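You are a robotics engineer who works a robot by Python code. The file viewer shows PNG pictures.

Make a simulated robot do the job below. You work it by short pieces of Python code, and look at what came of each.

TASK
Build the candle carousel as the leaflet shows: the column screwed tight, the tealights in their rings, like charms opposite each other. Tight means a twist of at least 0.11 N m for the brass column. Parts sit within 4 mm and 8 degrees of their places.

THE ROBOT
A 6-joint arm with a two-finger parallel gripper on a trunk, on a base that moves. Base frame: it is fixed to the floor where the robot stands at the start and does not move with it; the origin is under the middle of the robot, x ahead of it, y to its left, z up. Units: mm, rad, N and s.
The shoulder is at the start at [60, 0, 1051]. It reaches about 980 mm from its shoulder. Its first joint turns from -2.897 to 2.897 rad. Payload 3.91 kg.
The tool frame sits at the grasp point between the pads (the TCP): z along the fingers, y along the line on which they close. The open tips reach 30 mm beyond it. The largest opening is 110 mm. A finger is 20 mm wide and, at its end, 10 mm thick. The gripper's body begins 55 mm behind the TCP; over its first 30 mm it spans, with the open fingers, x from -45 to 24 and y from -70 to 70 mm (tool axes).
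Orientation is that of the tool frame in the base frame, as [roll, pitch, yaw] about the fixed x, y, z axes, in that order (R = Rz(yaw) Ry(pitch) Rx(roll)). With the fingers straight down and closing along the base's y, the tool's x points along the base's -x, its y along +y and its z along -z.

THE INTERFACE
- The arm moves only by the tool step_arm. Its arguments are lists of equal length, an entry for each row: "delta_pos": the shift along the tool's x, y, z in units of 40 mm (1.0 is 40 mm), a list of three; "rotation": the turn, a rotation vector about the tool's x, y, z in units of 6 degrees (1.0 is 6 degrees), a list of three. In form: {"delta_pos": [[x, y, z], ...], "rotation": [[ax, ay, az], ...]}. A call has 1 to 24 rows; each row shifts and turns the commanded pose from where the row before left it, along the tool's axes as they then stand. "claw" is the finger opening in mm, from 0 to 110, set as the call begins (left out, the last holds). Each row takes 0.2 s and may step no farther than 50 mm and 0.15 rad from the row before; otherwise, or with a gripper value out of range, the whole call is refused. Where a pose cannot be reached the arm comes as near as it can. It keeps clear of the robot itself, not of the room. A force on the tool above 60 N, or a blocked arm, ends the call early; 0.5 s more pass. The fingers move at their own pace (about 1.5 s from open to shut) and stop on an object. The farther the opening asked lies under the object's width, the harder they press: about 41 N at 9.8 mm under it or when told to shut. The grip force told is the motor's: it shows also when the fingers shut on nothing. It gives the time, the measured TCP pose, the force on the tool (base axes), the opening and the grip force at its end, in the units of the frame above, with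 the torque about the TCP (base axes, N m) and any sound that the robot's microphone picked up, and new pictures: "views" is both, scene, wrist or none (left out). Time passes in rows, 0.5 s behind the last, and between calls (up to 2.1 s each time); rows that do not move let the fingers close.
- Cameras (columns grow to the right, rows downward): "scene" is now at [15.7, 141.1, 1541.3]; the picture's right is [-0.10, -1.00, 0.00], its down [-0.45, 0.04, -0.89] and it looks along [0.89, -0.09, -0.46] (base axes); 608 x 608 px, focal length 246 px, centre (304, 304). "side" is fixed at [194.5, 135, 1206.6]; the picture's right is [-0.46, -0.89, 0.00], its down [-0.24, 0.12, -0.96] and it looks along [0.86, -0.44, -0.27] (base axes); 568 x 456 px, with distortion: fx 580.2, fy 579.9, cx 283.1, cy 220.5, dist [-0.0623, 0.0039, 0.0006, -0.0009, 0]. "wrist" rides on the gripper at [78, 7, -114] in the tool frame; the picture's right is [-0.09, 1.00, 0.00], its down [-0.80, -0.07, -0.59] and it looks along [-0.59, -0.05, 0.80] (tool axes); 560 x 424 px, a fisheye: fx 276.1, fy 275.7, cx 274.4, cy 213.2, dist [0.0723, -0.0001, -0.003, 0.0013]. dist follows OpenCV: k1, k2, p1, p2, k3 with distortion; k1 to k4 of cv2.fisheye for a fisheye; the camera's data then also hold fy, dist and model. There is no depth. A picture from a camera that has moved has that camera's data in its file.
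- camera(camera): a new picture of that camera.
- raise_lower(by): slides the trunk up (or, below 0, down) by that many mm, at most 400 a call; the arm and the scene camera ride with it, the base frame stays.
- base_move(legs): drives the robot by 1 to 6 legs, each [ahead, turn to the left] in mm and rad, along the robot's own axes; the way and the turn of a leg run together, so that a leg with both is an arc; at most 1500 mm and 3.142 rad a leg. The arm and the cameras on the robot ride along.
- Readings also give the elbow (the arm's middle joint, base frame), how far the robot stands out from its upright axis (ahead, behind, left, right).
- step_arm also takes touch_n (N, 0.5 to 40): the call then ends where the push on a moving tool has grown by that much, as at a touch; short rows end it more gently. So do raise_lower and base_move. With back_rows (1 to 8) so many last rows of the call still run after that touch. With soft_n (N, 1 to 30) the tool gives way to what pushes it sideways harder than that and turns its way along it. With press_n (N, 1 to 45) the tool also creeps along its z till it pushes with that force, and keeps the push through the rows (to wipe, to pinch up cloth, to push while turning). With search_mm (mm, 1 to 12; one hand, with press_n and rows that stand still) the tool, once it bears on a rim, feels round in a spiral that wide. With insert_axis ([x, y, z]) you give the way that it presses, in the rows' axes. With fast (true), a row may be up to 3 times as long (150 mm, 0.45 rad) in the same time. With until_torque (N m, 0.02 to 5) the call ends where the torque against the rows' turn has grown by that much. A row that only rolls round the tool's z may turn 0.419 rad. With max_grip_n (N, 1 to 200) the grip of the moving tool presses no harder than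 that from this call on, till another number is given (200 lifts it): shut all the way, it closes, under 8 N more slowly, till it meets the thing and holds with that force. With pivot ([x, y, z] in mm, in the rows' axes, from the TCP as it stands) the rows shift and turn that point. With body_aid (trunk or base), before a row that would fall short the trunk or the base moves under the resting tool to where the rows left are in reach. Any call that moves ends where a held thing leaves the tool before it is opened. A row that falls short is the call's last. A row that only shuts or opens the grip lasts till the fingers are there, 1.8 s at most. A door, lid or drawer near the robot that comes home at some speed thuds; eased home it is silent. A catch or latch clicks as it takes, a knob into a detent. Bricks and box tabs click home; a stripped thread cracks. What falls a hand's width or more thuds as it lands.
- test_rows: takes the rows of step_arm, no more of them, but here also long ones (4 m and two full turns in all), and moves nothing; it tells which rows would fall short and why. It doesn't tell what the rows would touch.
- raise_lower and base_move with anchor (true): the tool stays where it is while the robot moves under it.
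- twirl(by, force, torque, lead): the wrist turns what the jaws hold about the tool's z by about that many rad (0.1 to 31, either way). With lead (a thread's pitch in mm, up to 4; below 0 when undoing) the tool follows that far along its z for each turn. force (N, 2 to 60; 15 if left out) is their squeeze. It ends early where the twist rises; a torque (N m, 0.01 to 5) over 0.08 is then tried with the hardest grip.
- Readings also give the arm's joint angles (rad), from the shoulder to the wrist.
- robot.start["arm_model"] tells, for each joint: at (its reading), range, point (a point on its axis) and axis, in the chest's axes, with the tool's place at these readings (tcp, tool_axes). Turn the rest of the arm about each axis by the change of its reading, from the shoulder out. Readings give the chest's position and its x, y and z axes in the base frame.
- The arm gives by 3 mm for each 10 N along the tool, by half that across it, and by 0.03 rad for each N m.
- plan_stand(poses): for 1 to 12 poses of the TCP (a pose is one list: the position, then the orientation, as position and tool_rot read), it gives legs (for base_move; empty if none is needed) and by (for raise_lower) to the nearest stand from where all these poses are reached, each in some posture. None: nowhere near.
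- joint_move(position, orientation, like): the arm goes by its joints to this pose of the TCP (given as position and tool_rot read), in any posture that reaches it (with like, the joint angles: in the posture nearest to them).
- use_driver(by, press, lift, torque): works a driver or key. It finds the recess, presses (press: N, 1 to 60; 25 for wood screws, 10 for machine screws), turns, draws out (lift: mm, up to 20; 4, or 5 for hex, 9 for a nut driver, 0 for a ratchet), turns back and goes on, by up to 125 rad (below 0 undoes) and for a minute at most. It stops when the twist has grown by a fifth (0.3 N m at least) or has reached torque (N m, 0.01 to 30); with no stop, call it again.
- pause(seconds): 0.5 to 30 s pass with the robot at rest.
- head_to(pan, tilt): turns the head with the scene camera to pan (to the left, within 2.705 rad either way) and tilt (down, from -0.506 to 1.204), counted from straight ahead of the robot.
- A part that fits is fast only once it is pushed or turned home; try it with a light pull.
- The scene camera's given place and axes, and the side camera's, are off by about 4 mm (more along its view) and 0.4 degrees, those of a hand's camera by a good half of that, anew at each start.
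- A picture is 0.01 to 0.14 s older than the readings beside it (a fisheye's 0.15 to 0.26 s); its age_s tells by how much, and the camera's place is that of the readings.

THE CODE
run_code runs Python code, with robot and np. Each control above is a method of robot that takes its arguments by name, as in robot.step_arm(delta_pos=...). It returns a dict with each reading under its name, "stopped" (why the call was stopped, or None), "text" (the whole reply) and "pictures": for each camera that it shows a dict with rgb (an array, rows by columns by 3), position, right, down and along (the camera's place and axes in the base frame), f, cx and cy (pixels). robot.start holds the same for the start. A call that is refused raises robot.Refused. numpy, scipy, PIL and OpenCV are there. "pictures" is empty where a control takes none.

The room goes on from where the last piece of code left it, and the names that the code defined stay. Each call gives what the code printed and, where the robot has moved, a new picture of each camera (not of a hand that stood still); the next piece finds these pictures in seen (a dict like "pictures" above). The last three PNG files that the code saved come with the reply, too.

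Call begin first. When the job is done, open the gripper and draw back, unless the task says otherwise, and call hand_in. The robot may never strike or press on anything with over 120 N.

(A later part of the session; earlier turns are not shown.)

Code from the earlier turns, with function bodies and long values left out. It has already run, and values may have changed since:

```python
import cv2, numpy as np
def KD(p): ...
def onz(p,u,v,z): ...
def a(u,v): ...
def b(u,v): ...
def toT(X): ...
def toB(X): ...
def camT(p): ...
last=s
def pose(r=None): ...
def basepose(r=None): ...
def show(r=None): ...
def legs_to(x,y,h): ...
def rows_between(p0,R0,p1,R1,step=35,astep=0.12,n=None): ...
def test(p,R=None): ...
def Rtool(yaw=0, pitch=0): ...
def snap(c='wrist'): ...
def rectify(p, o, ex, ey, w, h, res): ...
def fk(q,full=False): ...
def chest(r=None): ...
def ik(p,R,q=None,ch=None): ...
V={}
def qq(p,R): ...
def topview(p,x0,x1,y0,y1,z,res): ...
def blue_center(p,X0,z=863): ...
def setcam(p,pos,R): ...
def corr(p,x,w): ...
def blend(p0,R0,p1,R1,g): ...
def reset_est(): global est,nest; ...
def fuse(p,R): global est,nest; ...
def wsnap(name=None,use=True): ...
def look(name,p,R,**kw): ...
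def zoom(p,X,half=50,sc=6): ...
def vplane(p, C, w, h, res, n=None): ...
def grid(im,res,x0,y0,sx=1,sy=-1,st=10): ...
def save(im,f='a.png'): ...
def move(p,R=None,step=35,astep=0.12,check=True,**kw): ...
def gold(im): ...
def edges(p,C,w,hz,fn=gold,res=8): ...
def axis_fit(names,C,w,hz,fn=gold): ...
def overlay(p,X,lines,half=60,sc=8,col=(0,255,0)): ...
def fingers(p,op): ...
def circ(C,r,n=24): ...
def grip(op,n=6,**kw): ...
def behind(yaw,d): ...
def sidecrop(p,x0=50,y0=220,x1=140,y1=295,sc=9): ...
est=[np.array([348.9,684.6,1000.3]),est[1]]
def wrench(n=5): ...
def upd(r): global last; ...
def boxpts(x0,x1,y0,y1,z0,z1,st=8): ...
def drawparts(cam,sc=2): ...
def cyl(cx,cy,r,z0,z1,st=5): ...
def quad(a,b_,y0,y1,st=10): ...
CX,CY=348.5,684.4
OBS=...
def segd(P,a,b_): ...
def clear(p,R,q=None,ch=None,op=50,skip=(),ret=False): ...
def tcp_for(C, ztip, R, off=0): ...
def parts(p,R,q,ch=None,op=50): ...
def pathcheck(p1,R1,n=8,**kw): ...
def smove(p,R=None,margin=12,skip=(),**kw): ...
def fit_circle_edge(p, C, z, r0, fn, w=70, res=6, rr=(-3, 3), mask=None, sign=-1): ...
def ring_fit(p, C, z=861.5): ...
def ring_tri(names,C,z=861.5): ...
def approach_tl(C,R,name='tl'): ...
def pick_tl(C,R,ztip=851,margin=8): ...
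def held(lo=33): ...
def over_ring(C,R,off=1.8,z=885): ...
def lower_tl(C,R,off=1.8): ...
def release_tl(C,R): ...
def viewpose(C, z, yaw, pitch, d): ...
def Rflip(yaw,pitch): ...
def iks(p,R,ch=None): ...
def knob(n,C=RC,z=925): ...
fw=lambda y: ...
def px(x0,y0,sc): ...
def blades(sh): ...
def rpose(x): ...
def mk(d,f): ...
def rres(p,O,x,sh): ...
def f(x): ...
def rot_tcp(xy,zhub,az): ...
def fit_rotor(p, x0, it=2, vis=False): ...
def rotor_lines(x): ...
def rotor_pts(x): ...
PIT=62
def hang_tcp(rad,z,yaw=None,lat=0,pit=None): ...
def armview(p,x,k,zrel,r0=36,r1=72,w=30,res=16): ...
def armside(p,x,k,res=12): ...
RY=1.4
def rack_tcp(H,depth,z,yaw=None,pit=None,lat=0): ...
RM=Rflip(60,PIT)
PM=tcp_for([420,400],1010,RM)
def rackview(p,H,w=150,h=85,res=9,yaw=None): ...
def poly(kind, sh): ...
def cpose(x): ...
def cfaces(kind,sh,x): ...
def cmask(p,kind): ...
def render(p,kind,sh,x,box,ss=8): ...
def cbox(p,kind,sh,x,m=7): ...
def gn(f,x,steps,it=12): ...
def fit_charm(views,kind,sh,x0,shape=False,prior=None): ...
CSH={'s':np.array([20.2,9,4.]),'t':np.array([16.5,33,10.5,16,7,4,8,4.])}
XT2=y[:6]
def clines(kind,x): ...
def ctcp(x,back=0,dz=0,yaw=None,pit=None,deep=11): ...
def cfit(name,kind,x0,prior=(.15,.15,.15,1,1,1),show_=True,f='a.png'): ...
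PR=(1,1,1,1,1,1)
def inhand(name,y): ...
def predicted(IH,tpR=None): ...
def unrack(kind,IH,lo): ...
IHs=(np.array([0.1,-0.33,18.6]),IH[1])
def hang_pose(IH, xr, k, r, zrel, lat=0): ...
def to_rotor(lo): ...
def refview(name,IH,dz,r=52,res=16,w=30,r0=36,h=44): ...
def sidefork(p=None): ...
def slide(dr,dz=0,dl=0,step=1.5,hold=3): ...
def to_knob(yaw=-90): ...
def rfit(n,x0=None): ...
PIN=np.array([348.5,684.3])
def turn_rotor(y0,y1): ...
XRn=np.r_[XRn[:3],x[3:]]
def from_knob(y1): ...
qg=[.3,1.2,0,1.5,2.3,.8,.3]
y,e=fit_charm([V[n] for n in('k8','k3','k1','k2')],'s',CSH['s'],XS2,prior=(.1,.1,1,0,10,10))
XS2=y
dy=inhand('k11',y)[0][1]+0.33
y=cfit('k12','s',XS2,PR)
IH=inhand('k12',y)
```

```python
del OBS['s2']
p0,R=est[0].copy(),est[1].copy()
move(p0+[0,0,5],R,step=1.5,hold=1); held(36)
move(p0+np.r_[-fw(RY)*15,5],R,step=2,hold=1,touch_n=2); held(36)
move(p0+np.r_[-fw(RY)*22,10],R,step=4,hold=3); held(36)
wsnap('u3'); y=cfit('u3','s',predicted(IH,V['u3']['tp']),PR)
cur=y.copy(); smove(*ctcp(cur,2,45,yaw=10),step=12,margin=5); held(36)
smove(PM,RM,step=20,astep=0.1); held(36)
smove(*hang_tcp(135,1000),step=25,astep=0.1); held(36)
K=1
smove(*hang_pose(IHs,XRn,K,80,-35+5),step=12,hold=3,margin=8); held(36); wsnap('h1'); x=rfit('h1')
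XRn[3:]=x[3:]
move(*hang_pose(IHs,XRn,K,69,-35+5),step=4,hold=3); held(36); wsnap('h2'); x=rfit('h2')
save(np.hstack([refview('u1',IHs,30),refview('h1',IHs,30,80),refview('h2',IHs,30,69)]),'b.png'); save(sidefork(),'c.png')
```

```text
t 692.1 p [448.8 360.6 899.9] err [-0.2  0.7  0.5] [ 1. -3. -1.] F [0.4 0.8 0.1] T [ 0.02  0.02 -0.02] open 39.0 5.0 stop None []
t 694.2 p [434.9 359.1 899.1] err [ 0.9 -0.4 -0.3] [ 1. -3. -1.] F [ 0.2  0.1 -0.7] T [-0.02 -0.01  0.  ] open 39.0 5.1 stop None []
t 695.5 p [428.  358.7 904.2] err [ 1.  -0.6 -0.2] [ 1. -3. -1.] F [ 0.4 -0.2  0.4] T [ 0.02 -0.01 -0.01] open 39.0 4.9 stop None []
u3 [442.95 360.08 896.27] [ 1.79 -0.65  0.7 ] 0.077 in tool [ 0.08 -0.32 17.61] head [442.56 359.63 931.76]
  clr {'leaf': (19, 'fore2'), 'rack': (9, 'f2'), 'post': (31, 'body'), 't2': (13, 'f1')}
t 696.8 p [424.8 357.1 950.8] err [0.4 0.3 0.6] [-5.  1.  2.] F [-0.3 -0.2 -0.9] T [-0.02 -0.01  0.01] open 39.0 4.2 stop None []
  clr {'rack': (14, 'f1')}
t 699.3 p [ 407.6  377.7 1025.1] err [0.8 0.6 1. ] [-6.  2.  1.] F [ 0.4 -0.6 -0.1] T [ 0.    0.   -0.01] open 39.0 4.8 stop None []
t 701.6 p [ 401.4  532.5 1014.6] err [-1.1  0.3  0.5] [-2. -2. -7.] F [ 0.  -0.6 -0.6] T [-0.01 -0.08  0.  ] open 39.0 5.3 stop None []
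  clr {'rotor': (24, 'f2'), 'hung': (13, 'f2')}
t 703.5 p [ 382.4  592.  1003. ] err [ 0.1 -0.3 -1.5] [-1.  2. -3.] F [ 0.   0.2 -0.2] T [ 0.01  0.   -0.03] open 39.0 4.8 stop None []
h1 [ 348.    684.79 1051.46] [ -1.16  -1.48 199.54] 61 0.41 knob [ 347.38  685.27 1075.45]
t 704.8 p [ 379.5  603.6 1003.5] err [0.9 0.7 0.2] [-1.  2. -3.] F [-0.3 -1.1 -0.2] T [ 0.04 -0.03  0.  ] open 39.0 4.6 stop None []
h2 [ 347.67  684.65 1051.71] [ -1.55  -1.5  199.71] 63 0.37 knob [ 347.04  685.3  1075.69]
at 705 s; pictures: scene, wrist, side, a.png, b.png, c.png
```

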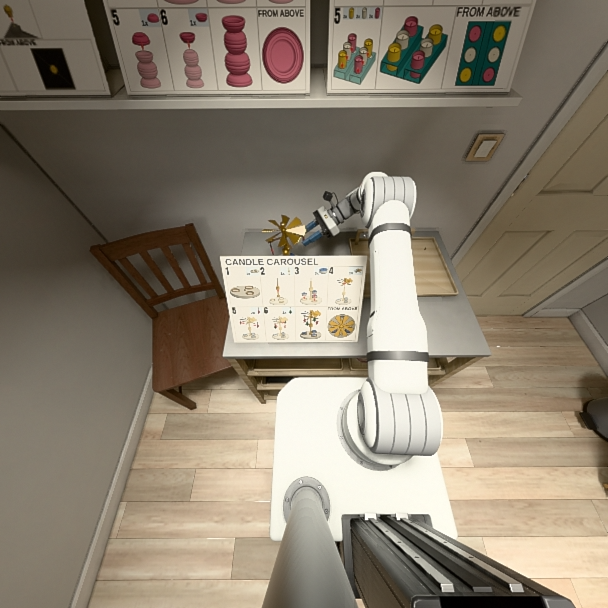

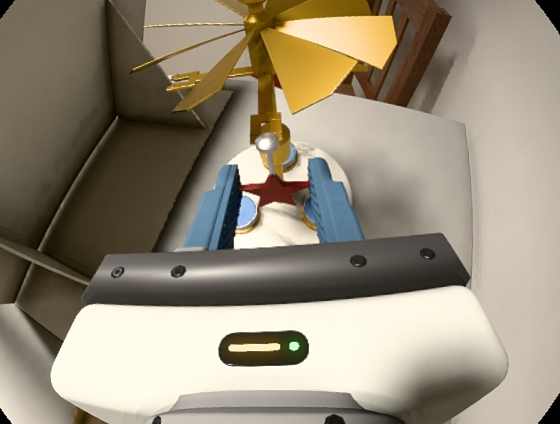

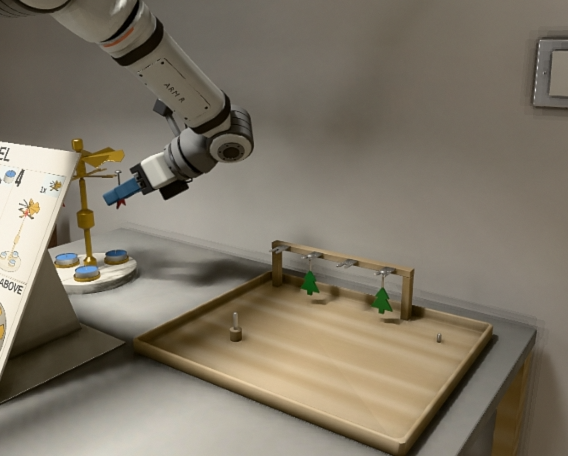

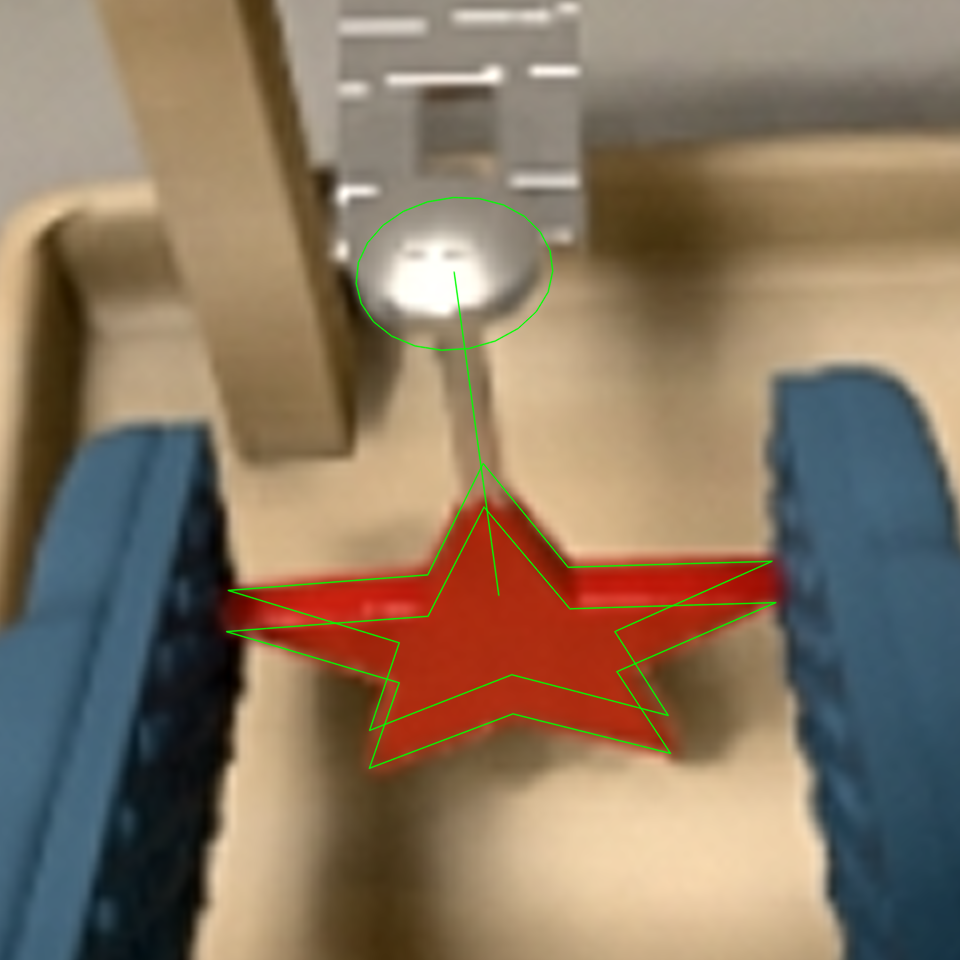

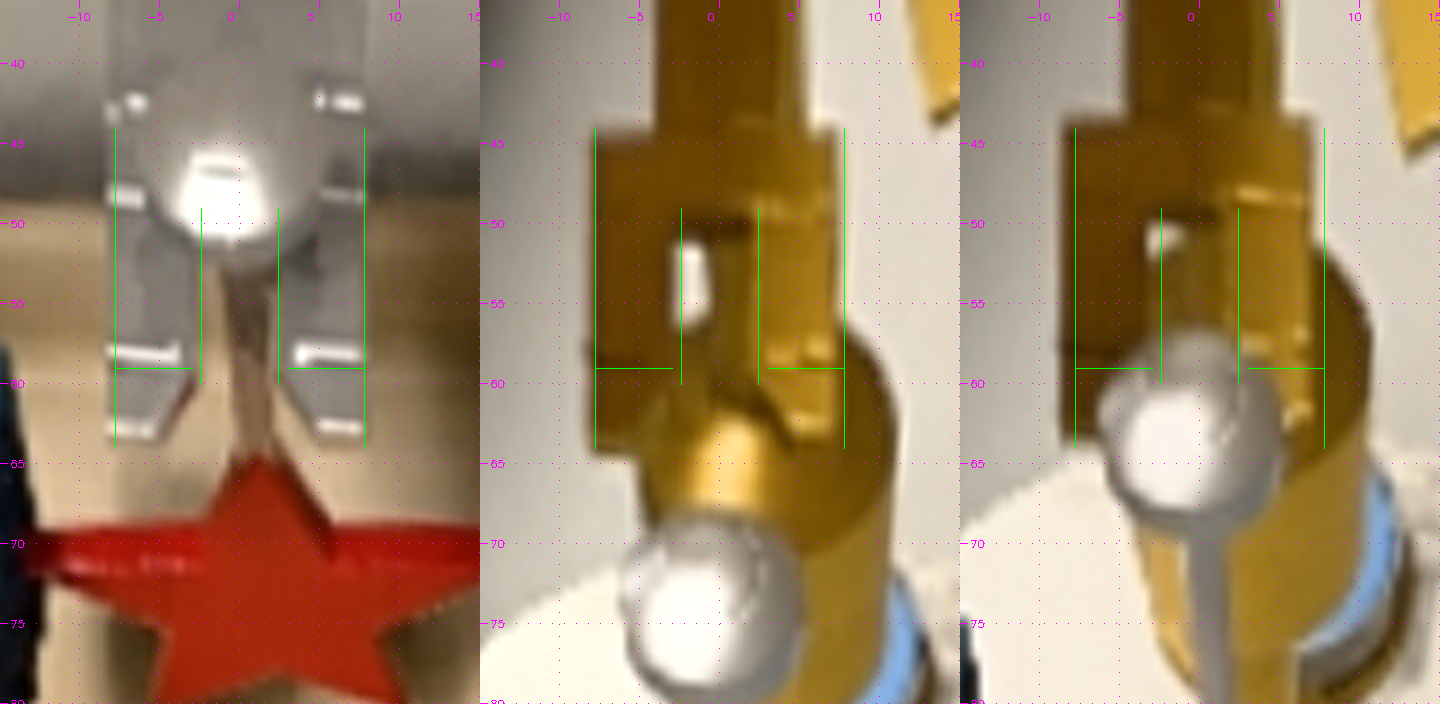

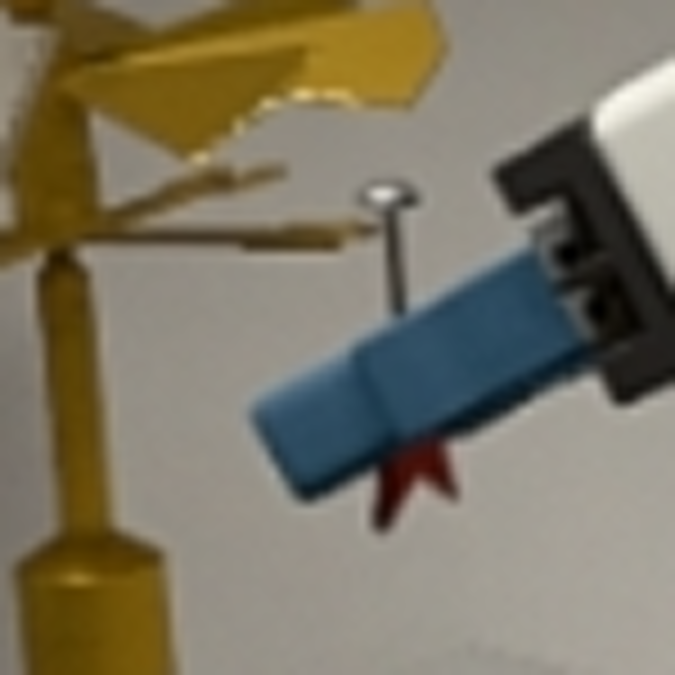

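```python
slide(-2,0.8,-0.8); 
slide(-14.7); held(36); wsnap('h3'); s3=sidefork(); x=rfit('h3')
slide(0,-3.5,step=0.8); held(36); wsnap('h4'); s4=sidefork(); x=rfit('h4')
save(np.hstack([refview('k7',IHs,35),refview('h3',IHs,30,52.3),refview('h4',IHs,33.5,52.3)])); save(np.hstack([s3,s4]),'b.png')
```

```text
t 705.9 p [ 377.5  604.2 1004.3] err [ 0.1 -0.5  0.3] [-0.  1. -2.] F [ 0.4 -0.4 -0.5] T [-0.05 -0.01 -0.01] open 39.0 4.7 stop None []
t 708.6 p [ 372.7  618.6 1004.4] err [0.3 0.2 0.4] [-2. -1. -2.] F [0.1 0.2 0.2] T [ 0.01 -0.03  0.04] open 39.0 4.9 stop None []
h3 [ 347.9   684.93 1051.  ] [ -1.99  -2.   199.39] 73 0.23 knob [ 347.06  685.77 1074.97]
t 710.3 p [372.5 619.2 999.8] err [-0.2  0.9 -0.7] [-1. -0. -1.] F [-0.2 -0.1 -0.2] T [ 0.01 -0.03  0.  ] open 39.0 5.3 stop None []
h4 [ 347.88  684.43 1050.43] [ -2.32  -1.65 199.79] 68 0.31 knob [ 347.19  685.41 1074.4 ]
at 710 s; pictures: scene, wrist, side, a.png, b.png
```

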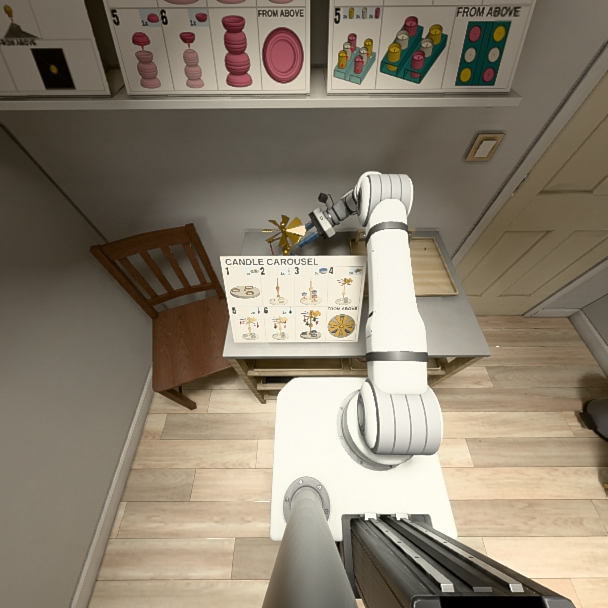

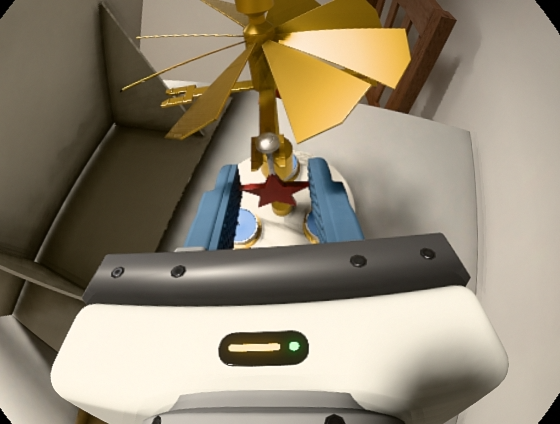

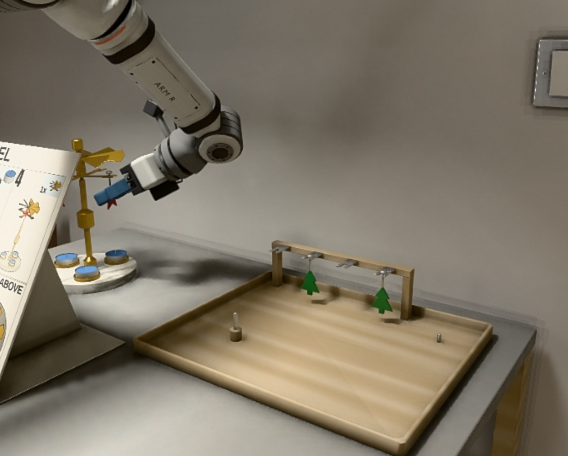

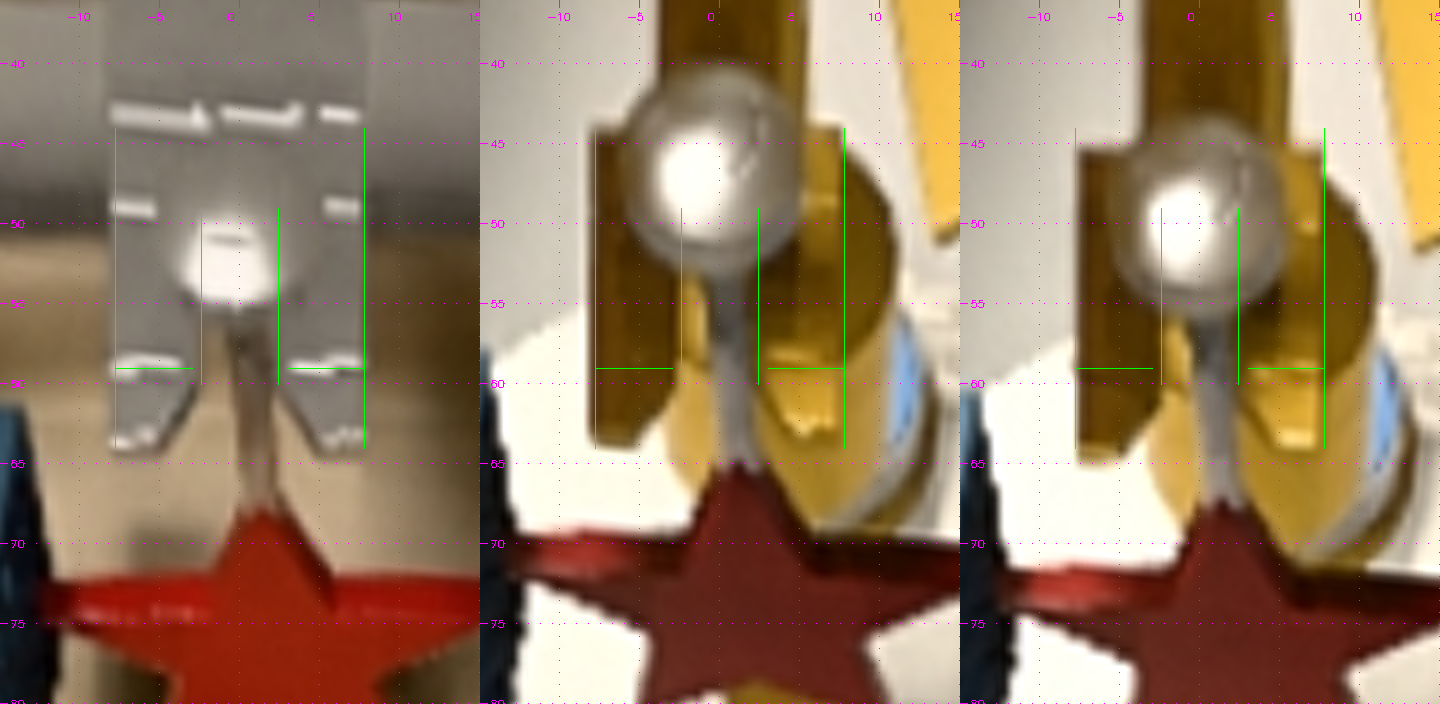

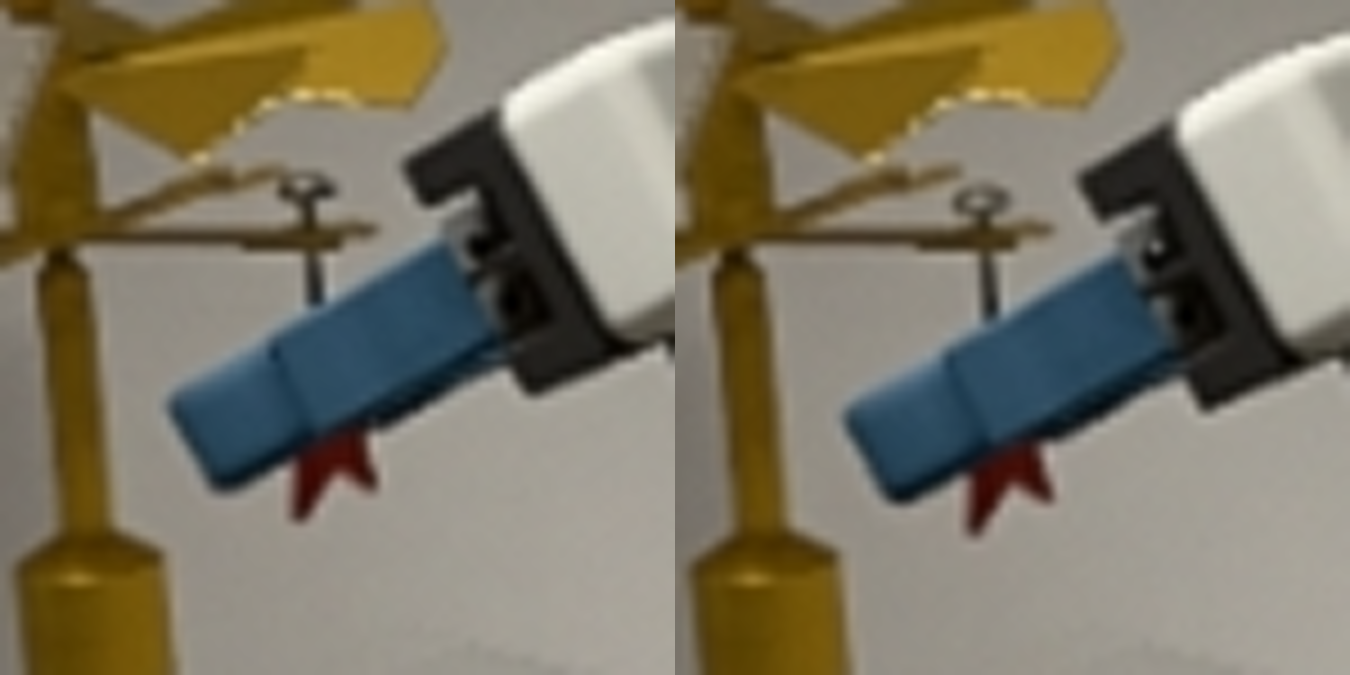

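```python
slide(0,-3.2,0,step=0.8); held(36); wsnap('h5'); s5=sidefork()
grip(47,8,max_grip_n=4); wsnap('h6'); s6=sidefork()
slide(30,-3,step=4); upd(robot.pause(seconds=2)); wsnap('h7'); s7=sidefork()
x0=XRn.copy(); x0[3:5]=0
for n in('h5','h6','h7'): x=rfit(n,x0)
save(np.hstack([refview('h5',IHs,35,52.3),refview('h6',IHs,35,52.3),refview('h7',IHs,38,82.3)])); save(np.hstack([s5,s6,s7])[:,:1900],'b.png')
```

```text
t 712.0 p [373.3 619.2 998.3] err [0.6 0.5 1.1] [ 0. -1. -2.] F [ 0.8 -0.   0.3] T [-0.03  0.01  0.01] open 39.0 4.5 stop None []
grip 47.5 0.0 F [-0.4 -0.3 -0.7] T [0.04 0.   0.01] None [373.6 619.3 997.9]
t 716.3 p [383.3 590.9 993.1] err [ 0.2  0.4 -1.2] [ 0. -1. -1.] F [-0.2 -0.6  0.5] T [-0.02  0.05 -0.02] open 47.5 0.0 stop None []
h5 [ 348.49  685.52 1050.76] [ -1.67  -1.83 199.41] 64 0.27 knob [ 347.73  686.22 1074.73]
h6 [ 348.4   683.78 1051.29] [ -0.57  -0.3  199.75] 61 0.39 knob [ 348.28  684.02 1075.29]
h7 [ 348.59  688.15 1052.19] [  3.19   0.86 197.9 ] 44 0.37 knob [ 348.95  686.81 1076.15]
at 718 s; pictures: scene, wrist, side, a.png, b.png
```

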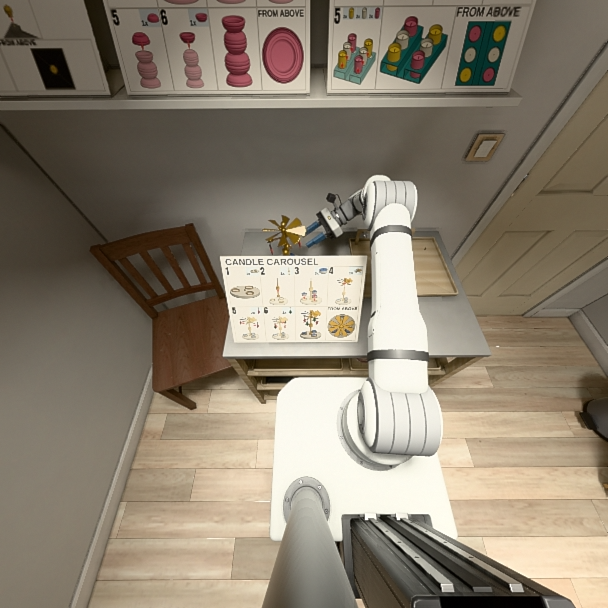

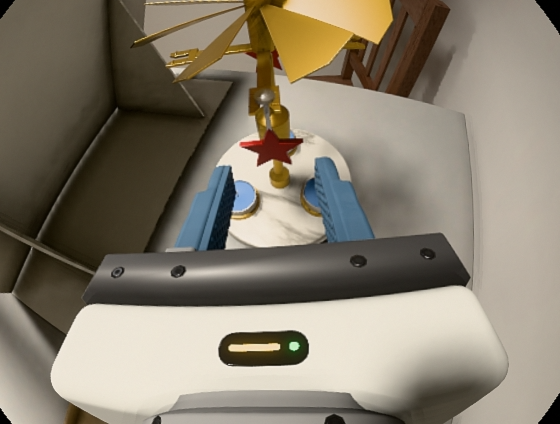

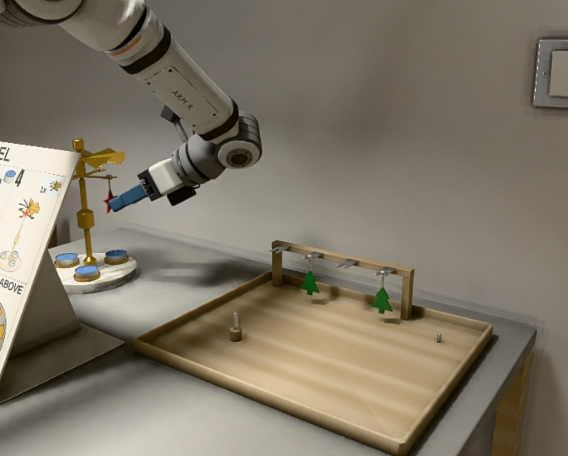

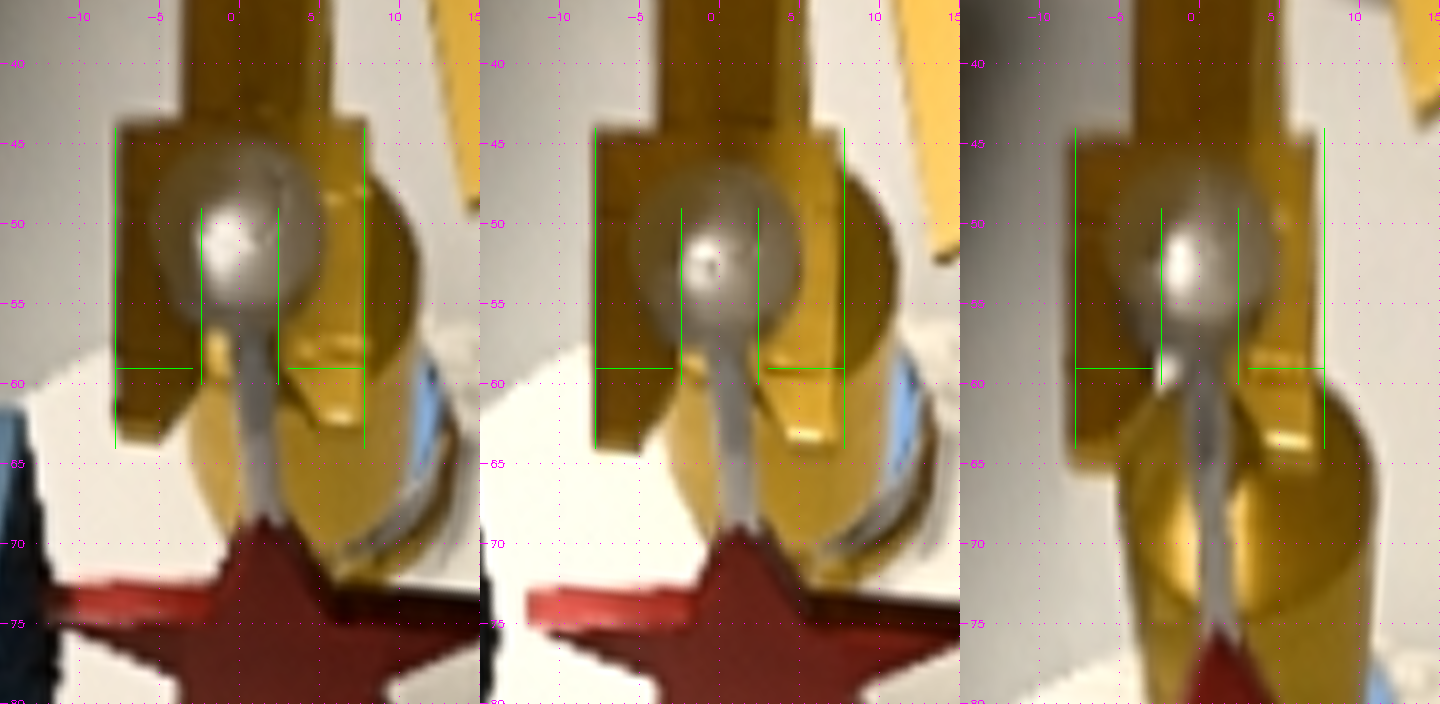

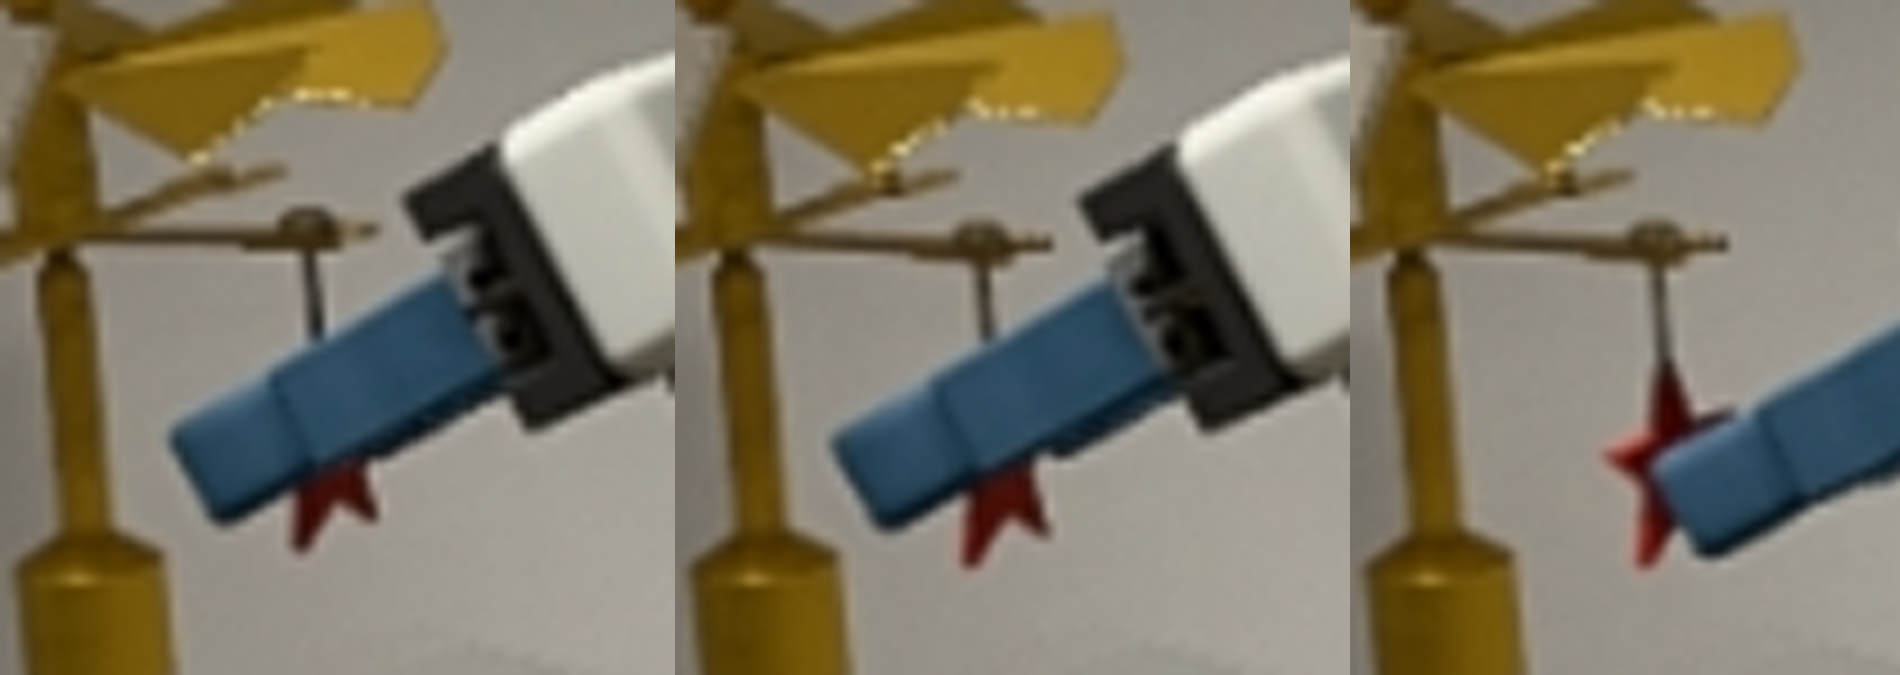

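```python
XRn[3:5]=0; OBS['rotor']=rotor_pts(XRn)
to_knob(); x=rfit('n1')
turn_rotor(-90,0)
move([*PIN,1099.5],Rtool(-90,0),astep=0.12)
move([CX,CY-45,1100],Rtool(-90,0),step=10,hold=3); wsnap('n2'); x=rfit('n2'); XRn[3:]=x[3:]
save(sidecrop(snap('side'),40,120,150,230,8))
```

```text
clr {'rotor': (34, 'f2'), 'hung': (23, 'f2')}
t 719.7 p [ 403.3  532.  1017.4] err [ 0.8 -0.2 -1.7] [-2.  0.  3.] F [-1.   0.2 -0.7] T [ 0.02 -0.03  0.  ] open 47.5 0.1 stop None []
t 721.6 p [ 360.6  539.7 1086.9] err [ 0.6 -0.3  1.9] [ 2. -2.  5.] F [0.4 0.3 0.4] T [-0.01 -0.03 -0.01] open 34.4 0.1 stop None []
  clr {'shelf': (25, 'j6')}
t 722.9 p [ 347.9  559.7 1101.3] err [ 0.4 -0.3  1.3] [-2. -5.  2.] F [ 1.1  0.2 -0.4] T [ 0.02  0.04 -0.01] open 34.4 0.1 stop None []
  clr {'shelf': (25, 'j6'), 'rotor': (12, 'f1')}
t 724.7 p [ 347.7  639.4 1099.3] err [-0.8  0.  -0.7] [-4.  5.  1.] F [-1.1 -0.2  0. ] T [ 0.04 -0.01 -0.01] open 34.4 0.0 stop None []
n1 [ 348.84  684.8  1051.45] [  0.12   0.4  199.41] 76 0.22 knob [ 349.01  684.75 1075.45]
t 727.1 p [ 348.3  684.7 1098.7] err [-0.2  0.4 -0.3] [-2.  5.  1.] F [ 0.8  0.  -0.5] T [ 0.02  0.01 -0.01] open 34.4 0.0 stop None []
grip 24.3 0.1 F [-0.1  0.2  0.8] T [-0.01  0.03 -0.01] None [ 348.4  684.9 1098.3]
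grip 17.0 6.5 F [-1.5  0.5  0.7] T [-0.03  0.    0.  ] None [ 347.9  685.  1098.6]
t 733.4 p [ 348.2  684.7 1098.6] err [-0.3  0.4 -0.4] [2. 1. 2.] F [ 0.6 -0.4  0.8] T [ 0.   -0.08 -0.03] open 17.0 7.3 stop None []
t 736.6 p [ 348.5  684.8 1098.6] err [ 0.   0.5 -0.4] [-2. -0.  3.] F [-0.4  1.   0.6] T [-0.    0.01  0.02] open 17.0 7.0 stop None []
grip 21.9 0.0 F [ 0.7 -0.2  0.3] T [ 0.   -0.01 -0.05] None [ 348.8  684.9 1098.3]
grip 34.1 0.1 F [0.9 0.6 0.5] T [-0.01  0.02  0.  ] None [ 347.   684.7 1097.7]
t 742.5 p [ 348.1  684.6 1099.2] err [-0.4  0.3 -0.3] [1. 2. 0.] F [ 0.6 -0.6  0.2] T [ 0.   -0.01  0.02] open 34.1 0.0 stop None []
t 744.2 p [ 348.2  638.6 1099.7] err [-0.3 -0.8 -0.3] [ 1. -1.  2.] F [ 0.6  0.4 -0.7] T [ 0.02 -0.03  0.  ] open 34.1 0.0 stop None []
n2 [ 348.36  684.7  1051.33] [  0.26   0.01 199.49] 76 0.18 knob [ 348.37  684.59 1075.33]
at 744 s; pictures: scene, wrist, side, a.png
```

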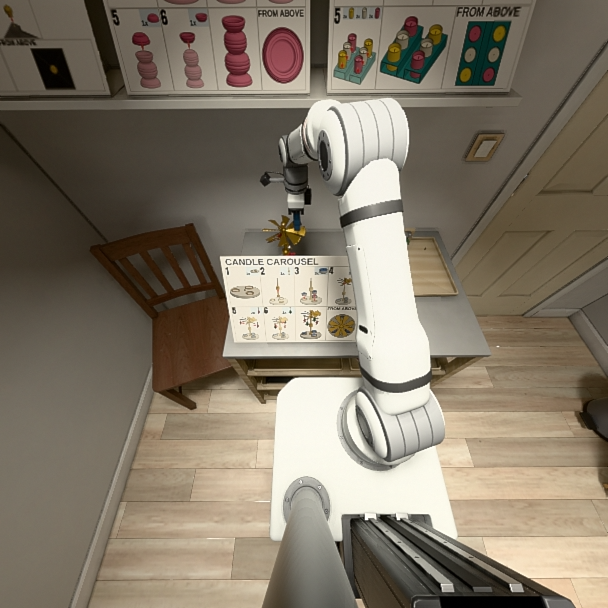

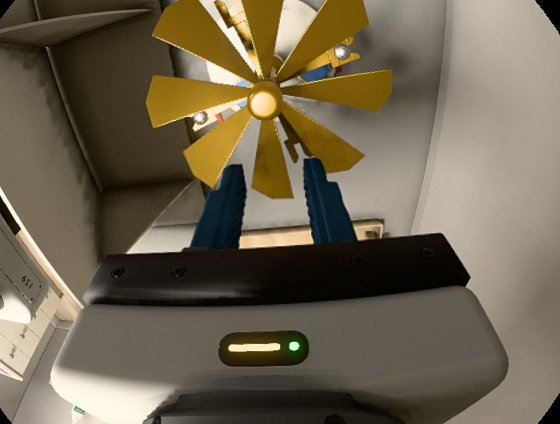

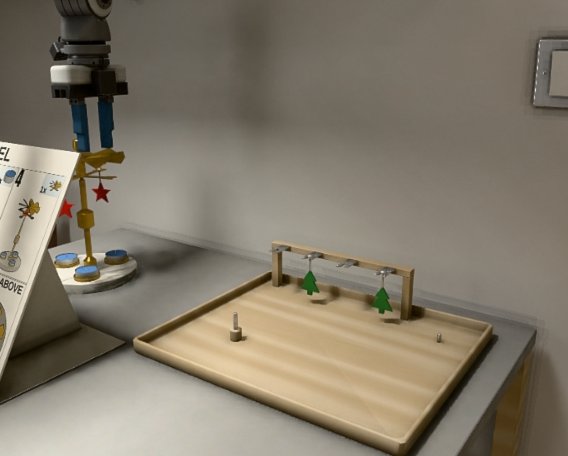

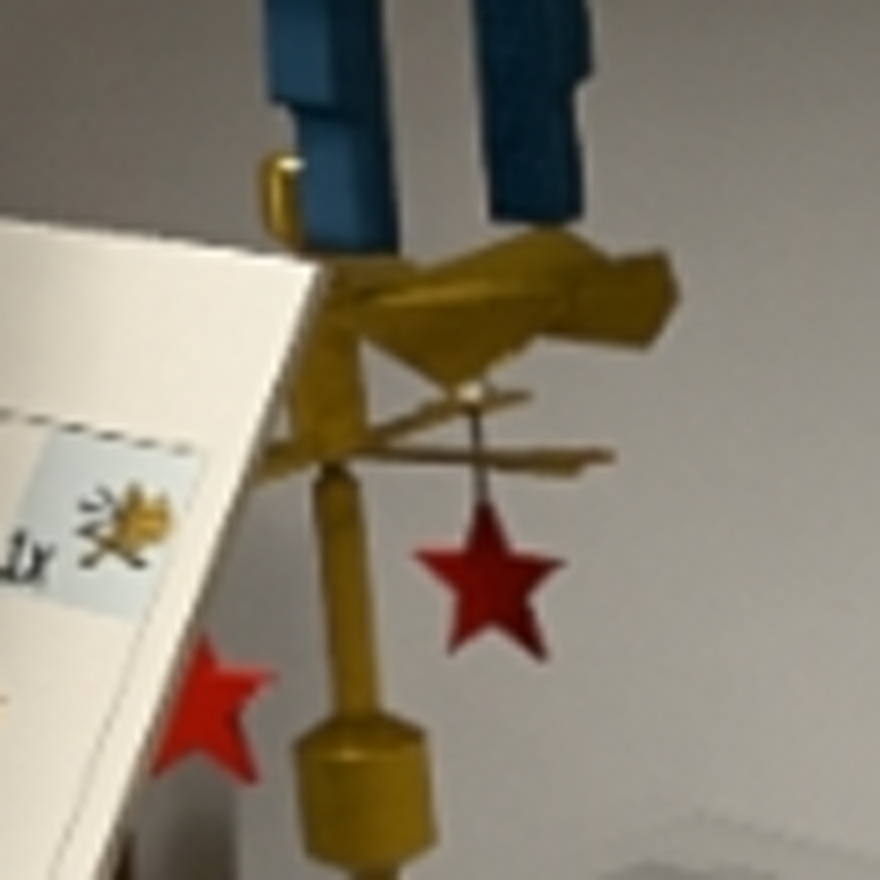

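```python
OBS['rotor']=rotor_pts(XRn)
smove([CX,560,1100],Rtool(-90,0),step=20,margin=2)
smove([380,500,1060],Rtool(-85,-35),claw=42)
smove(PM,RM)
H=XT2[:2].copy()
print(pathcheck(*rack_tcp(H,-60,960)))
print(CSH['t'], CSH['s'])
for pit in (62,58,54,50):
    p,R=ctcp(XT2,pit=pit); print(pit,p, clear(p,R))
```

```text
clr {'shelf': (25, 'j6'), 'rotor': (13, 'f1')}
t 745.8 p [ 346.3  558.7 1100.7] err [-2.2 -1.3  0.7] [ 1. -1.  2.] F [ 0.5 -0.6  0.2] T [0.01 0.02 0.01] open 34.1 0.0 stop None []
  clr {'shelf': (28, 'j6')}
t 747.7 p [ 381.4  499.3 1058.8] err [ 1.4 -0.7 -1.2] [ 0. -2.  0.] F [ 0.5 -0.7  0. ] T [-0.   -0.01  0.  ] open 42.0 0.0 stop None []
t 749.7 p [ 405.5  377.  1024.1] err [-1.2 -0.1  0. ] [-0.  4.  1.] F [-0.2  0.4 -0.8] T [0.   0.   0.03] open 42.0 0.0 stop None []
{}
[16.48 31.77 10.52 17.28  5.05  3.39  6.55  3.69] [20.1   8.34  3.36]
62 [451.45 301.52 874.84] ({'rack': (7, 'f2'), 'post': (11, 'flange'), 't2': (6, 'f2'), 'table': (18, 'body')}, [0.29, 1.15, 0.0, 1.64, 2.79, 0.75, 0.13], 0.0)
58 [452.11 301.51 875.99] ({'rack': (7, 'f2'), 'post': (21, 'flange'), 't2': (6, 'f2'), 'table': (24, 'body')}, [0.29, 1.13, 0.0, 1.63, 2.76, 0.65, 0.16], 0.0)
54 [452.86 301.49 877.09] ({'rack': (6, 'f2'), 'post': (30, 'body'), 't2': (6, 'f2'), 'table': (30, 'body')}, [0.29, 1.11, 0.0, 1.62, 2.73, 0.55, 0.2], 0.0)
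50 [453.67 301.47 878.14] ({'rack': (6, 'f2'), 'post': (39, 'body'), 't2': (6, 'f2'), 'table': (36, 'body')}, [0.28, 1.09, 0.0, 1.6, 2.67, 0.45, 0.26], 0.0)
at 750 s; pictures: scene, wrist, side
```

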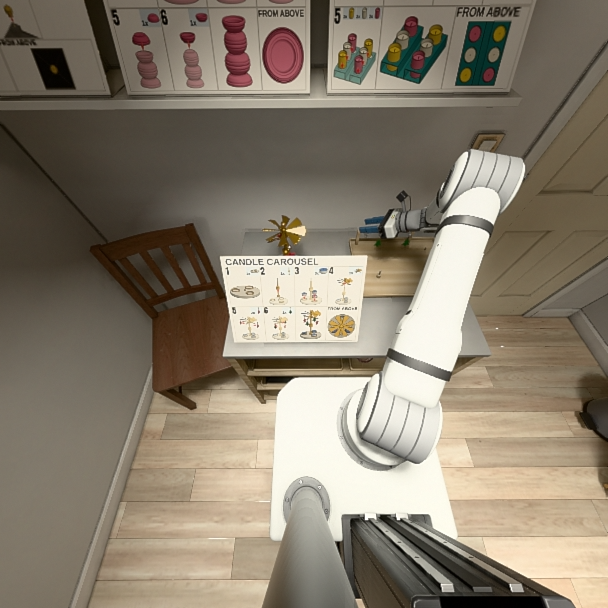

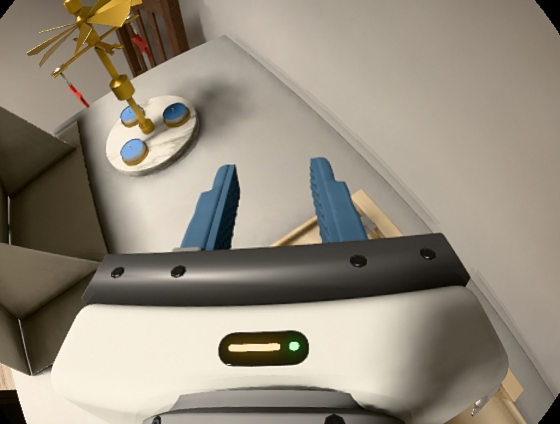

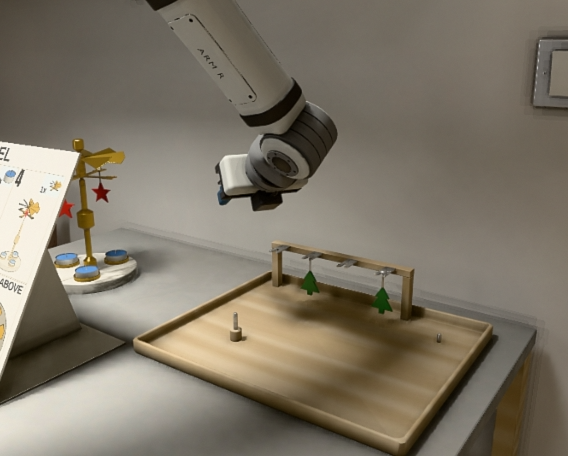

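```python
PIT0=PIT
for pit in (62,58,54):
    PIT=pit
    print('pit',pit)
    for back,dz in ((0,0),(14,5),(25,0),(35,12),(45,10),(50,40)):
        p,R=ctcp(XT2,back,dz); print('  ',back,dz, clear(p,R,op=42)[0])
    IHt=(np.array([0.1,-0.33,19.0]),None)
    for r,zr in ((80,-50),(52,-50),(52,-55)):
        p,R=hang_pose(IHt,XRn,1,r,zr); print('  hang',r,zr,clear(p,R,op=42))
PIT=PIT0
print(OBS['post'].min(0),OBS['post'].max(0))
```

```text
pit 62
   0 0 {'rack': (7, 'f2'), 'post': (11, 'flange'), 't2': (2, 'f2'), 'table': (18, 'body')}
   14 5 {'rack': (21, 'f2'), 'post': (8, 'body'), 't2': (2, 'f2'), 'table': (23, 'body')}
   25 0 {'rack': (32, 'f2'), 'post': (0, 'body'), 't2': (8, 'f2'), 'table': (18, 'body')}
   35 12 {'rack': (36, 'f2'), 'post': (5, 'body'), 't2': (18, 'f2'), 'table': (30, 'body')}
   45 10 {'rack': (43, 'f2'), 'post': (0, 'body'), 't2': (28, 'f2'), 'table': (28, 'body')}
   50 40 {'rack': (26, 'f2'), 'post': (22, 'body'), 't2': (34, 'f2')}
  hang 80 -50 ({'rotor': (41, 'f2'), 'hung': (12, 'f2')}, [0.06, 1.2, 0.0, 1.07, 0.95, 1.53, 0.78], 0.0)
  hang 52 -50 ({'col': (34, 'f1'), 'rotor': (28, 'g2'), 'hung': (0, 'f1')}, [0.02, 1.17, 0.0, 1.13, 0.97, 1.49, 0.77], 0.0)
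  hang 52 -55 ({'col': (32, 'f1'), 'rotor': (32, 'g2'), 'hung': (0, 'f1')}, [0.02, 1.18, 0.0, 1.13, 0.97, 1.49, 0.77], 0.0)
pit 58
   0 0 {'rack': (7, 'f2'), 'post': (21, 'flange'), 't2': (2, 'f2'), 'table': (24, 'body')}
   14 5 {'rack': (20, 'f2'), 'post': (17, 'body'), 't2': (2, 'f2'), 'table': (29, 'body')}
   25 0 {'rack': (32, 'f2'), 'post': (7, 'body'), 't2': (7, 'f2'), 'table': (24, 'body')}
   35 12 {'rack': (36, 'f2'), 'post': (12, 'body'), 't2': (17, 'f2'), 'table': (36, 'body')}
   45 10 {'rack': (43, 'f2'), 'post': (5, 'body'), 't2': (27, 'f2'), 'table': (34, 'body')}
   50 40 {'rack': (26, 'f2'), 'post': (28, 'body'), 't2': (33, 'f2')}
  hang 80 -50 ({'rotor': (41, 'g2'), 'hung': (12, 'f2')}, [0.05, 1.17, 0.0, 1.1, 0.91, 1.48, 0.79], 0.0)
  hang 52 -50 ({'col': (34, 'f1'), 'rotor': (26, 'g2'), 'hung': (0, 'f1')}, [0.01, 1.14, 0.0, 1.16, 0.93, 1.44, 0.78], 0.0)
  hang 52 -55 ({'col': (32, 'f1'), 'rotor': (30, 'g2'), 'hung': (0, 'f1')}, [0.01, 1.15, 0.0, 1.16, 0.93, 1.44, 0.78], 0.0)
pit 54
   0 0 {'rack': (6, 'f2'), 'post': (30, 'body'), 't2': (2, 'f2'), 'table': (30, 'body')}
   14 5 {'rack': (20, 'f2'), 'post': (26, 'body'), 't2': (2, 'f2'), 'table': (35, 'body')}
   25 0 {'rack': (31, 'f2'), 'post': (15, 'body'), 't2': (8, 'f2'), 'table': (30, 'body')}
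   35 12 {'rack': (36, 'f2'), 'post': (19, 'body'), 't2': (17, 'f2'), 'table': (42, 'body')}
   45 10 {'rack': (43, 'f2'), 'post': (12, 'body'), 't2': (27, 'f2'), 'table': (40, 'body')}
   50 40 {'rack': (26, 'f2'), 'post': (33, 'body'), 't2': (33, 'f2')}
  hang 80 -50 ({'rotor': (39, 'g2'), 'hung': (12, 'f2')}, [0.04, 1.13, 0.0, 1.13, 0.86, 1.43, 0.81], 0.0)
  hang 52 -50 ({'col': (33, 'f1'), 'rotor': (24, 'g2'), 'hung': (0, 'f1')}, [-0.0, 1.11, 0.0, 1.18, 0.89, 1.39, 0.8], 0.0)
  hang 52 -55 ({'col': (31, 'f1'), 'rotor': (27, 'g2'), 'hung': (0, 'f1')}, [-0.0, 1.12, 0.0, 1.18, 0.89, 1.38, 0.8], 0.0)
[303.98  88.08 845.  ] [465.4  325.88 885.  ]
at 750 s; pictures: none, as the robot has not moved
```

```python
PIT=54
smove(*rack_tcp(H,-60,960))
wsnap('t2a')
smove(*ctcp(XT2,45,30),step=12,margin=8,hold=3)
wsnap('t2b')
y=cfit('t2b','t',XT2,(1,1,1,1,1,1))
ya=cfit('t2a','t',XT2,(1,1,1,1,1,1),f='b.png')
```

```text
t 752.1 p [383.5 299.7 977.6] err [-0.5  0.6 -0. ] [ 2.  1. -3.] F [ 0.2 -0.4  0.8] T [ 0.01  0.02 -0.02] open 42.0 0.1 stop None []
  clr {'rack': (25, 'f2'), 'post': (28, 'body'), 't2': (27, 'f2')}
t 754.2 p [407.5 303.3 907.9] err [-0.3  0.9  0.8] [0. 1. 2.] F [-0.   0.1  0.8] T [ 0.01 -0.    0.01] open 42.0 0.0 stop None []
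t2b [467.9  301.13 865.41] [ 0.98 -0.85  0.01] 0.053 in tool [ 1.32  0.14 72.91] head [467.08 301.1  920.6 ]
t2a [467.98 301.87 865.69] [-0.08 -1.99 -0.59] 0.05 in tool [-40.87  -0.86 133.64] head [466.06 302.45 920.85]
at 754 s; pictures: scene, wrist, side, a.png, b.png
```

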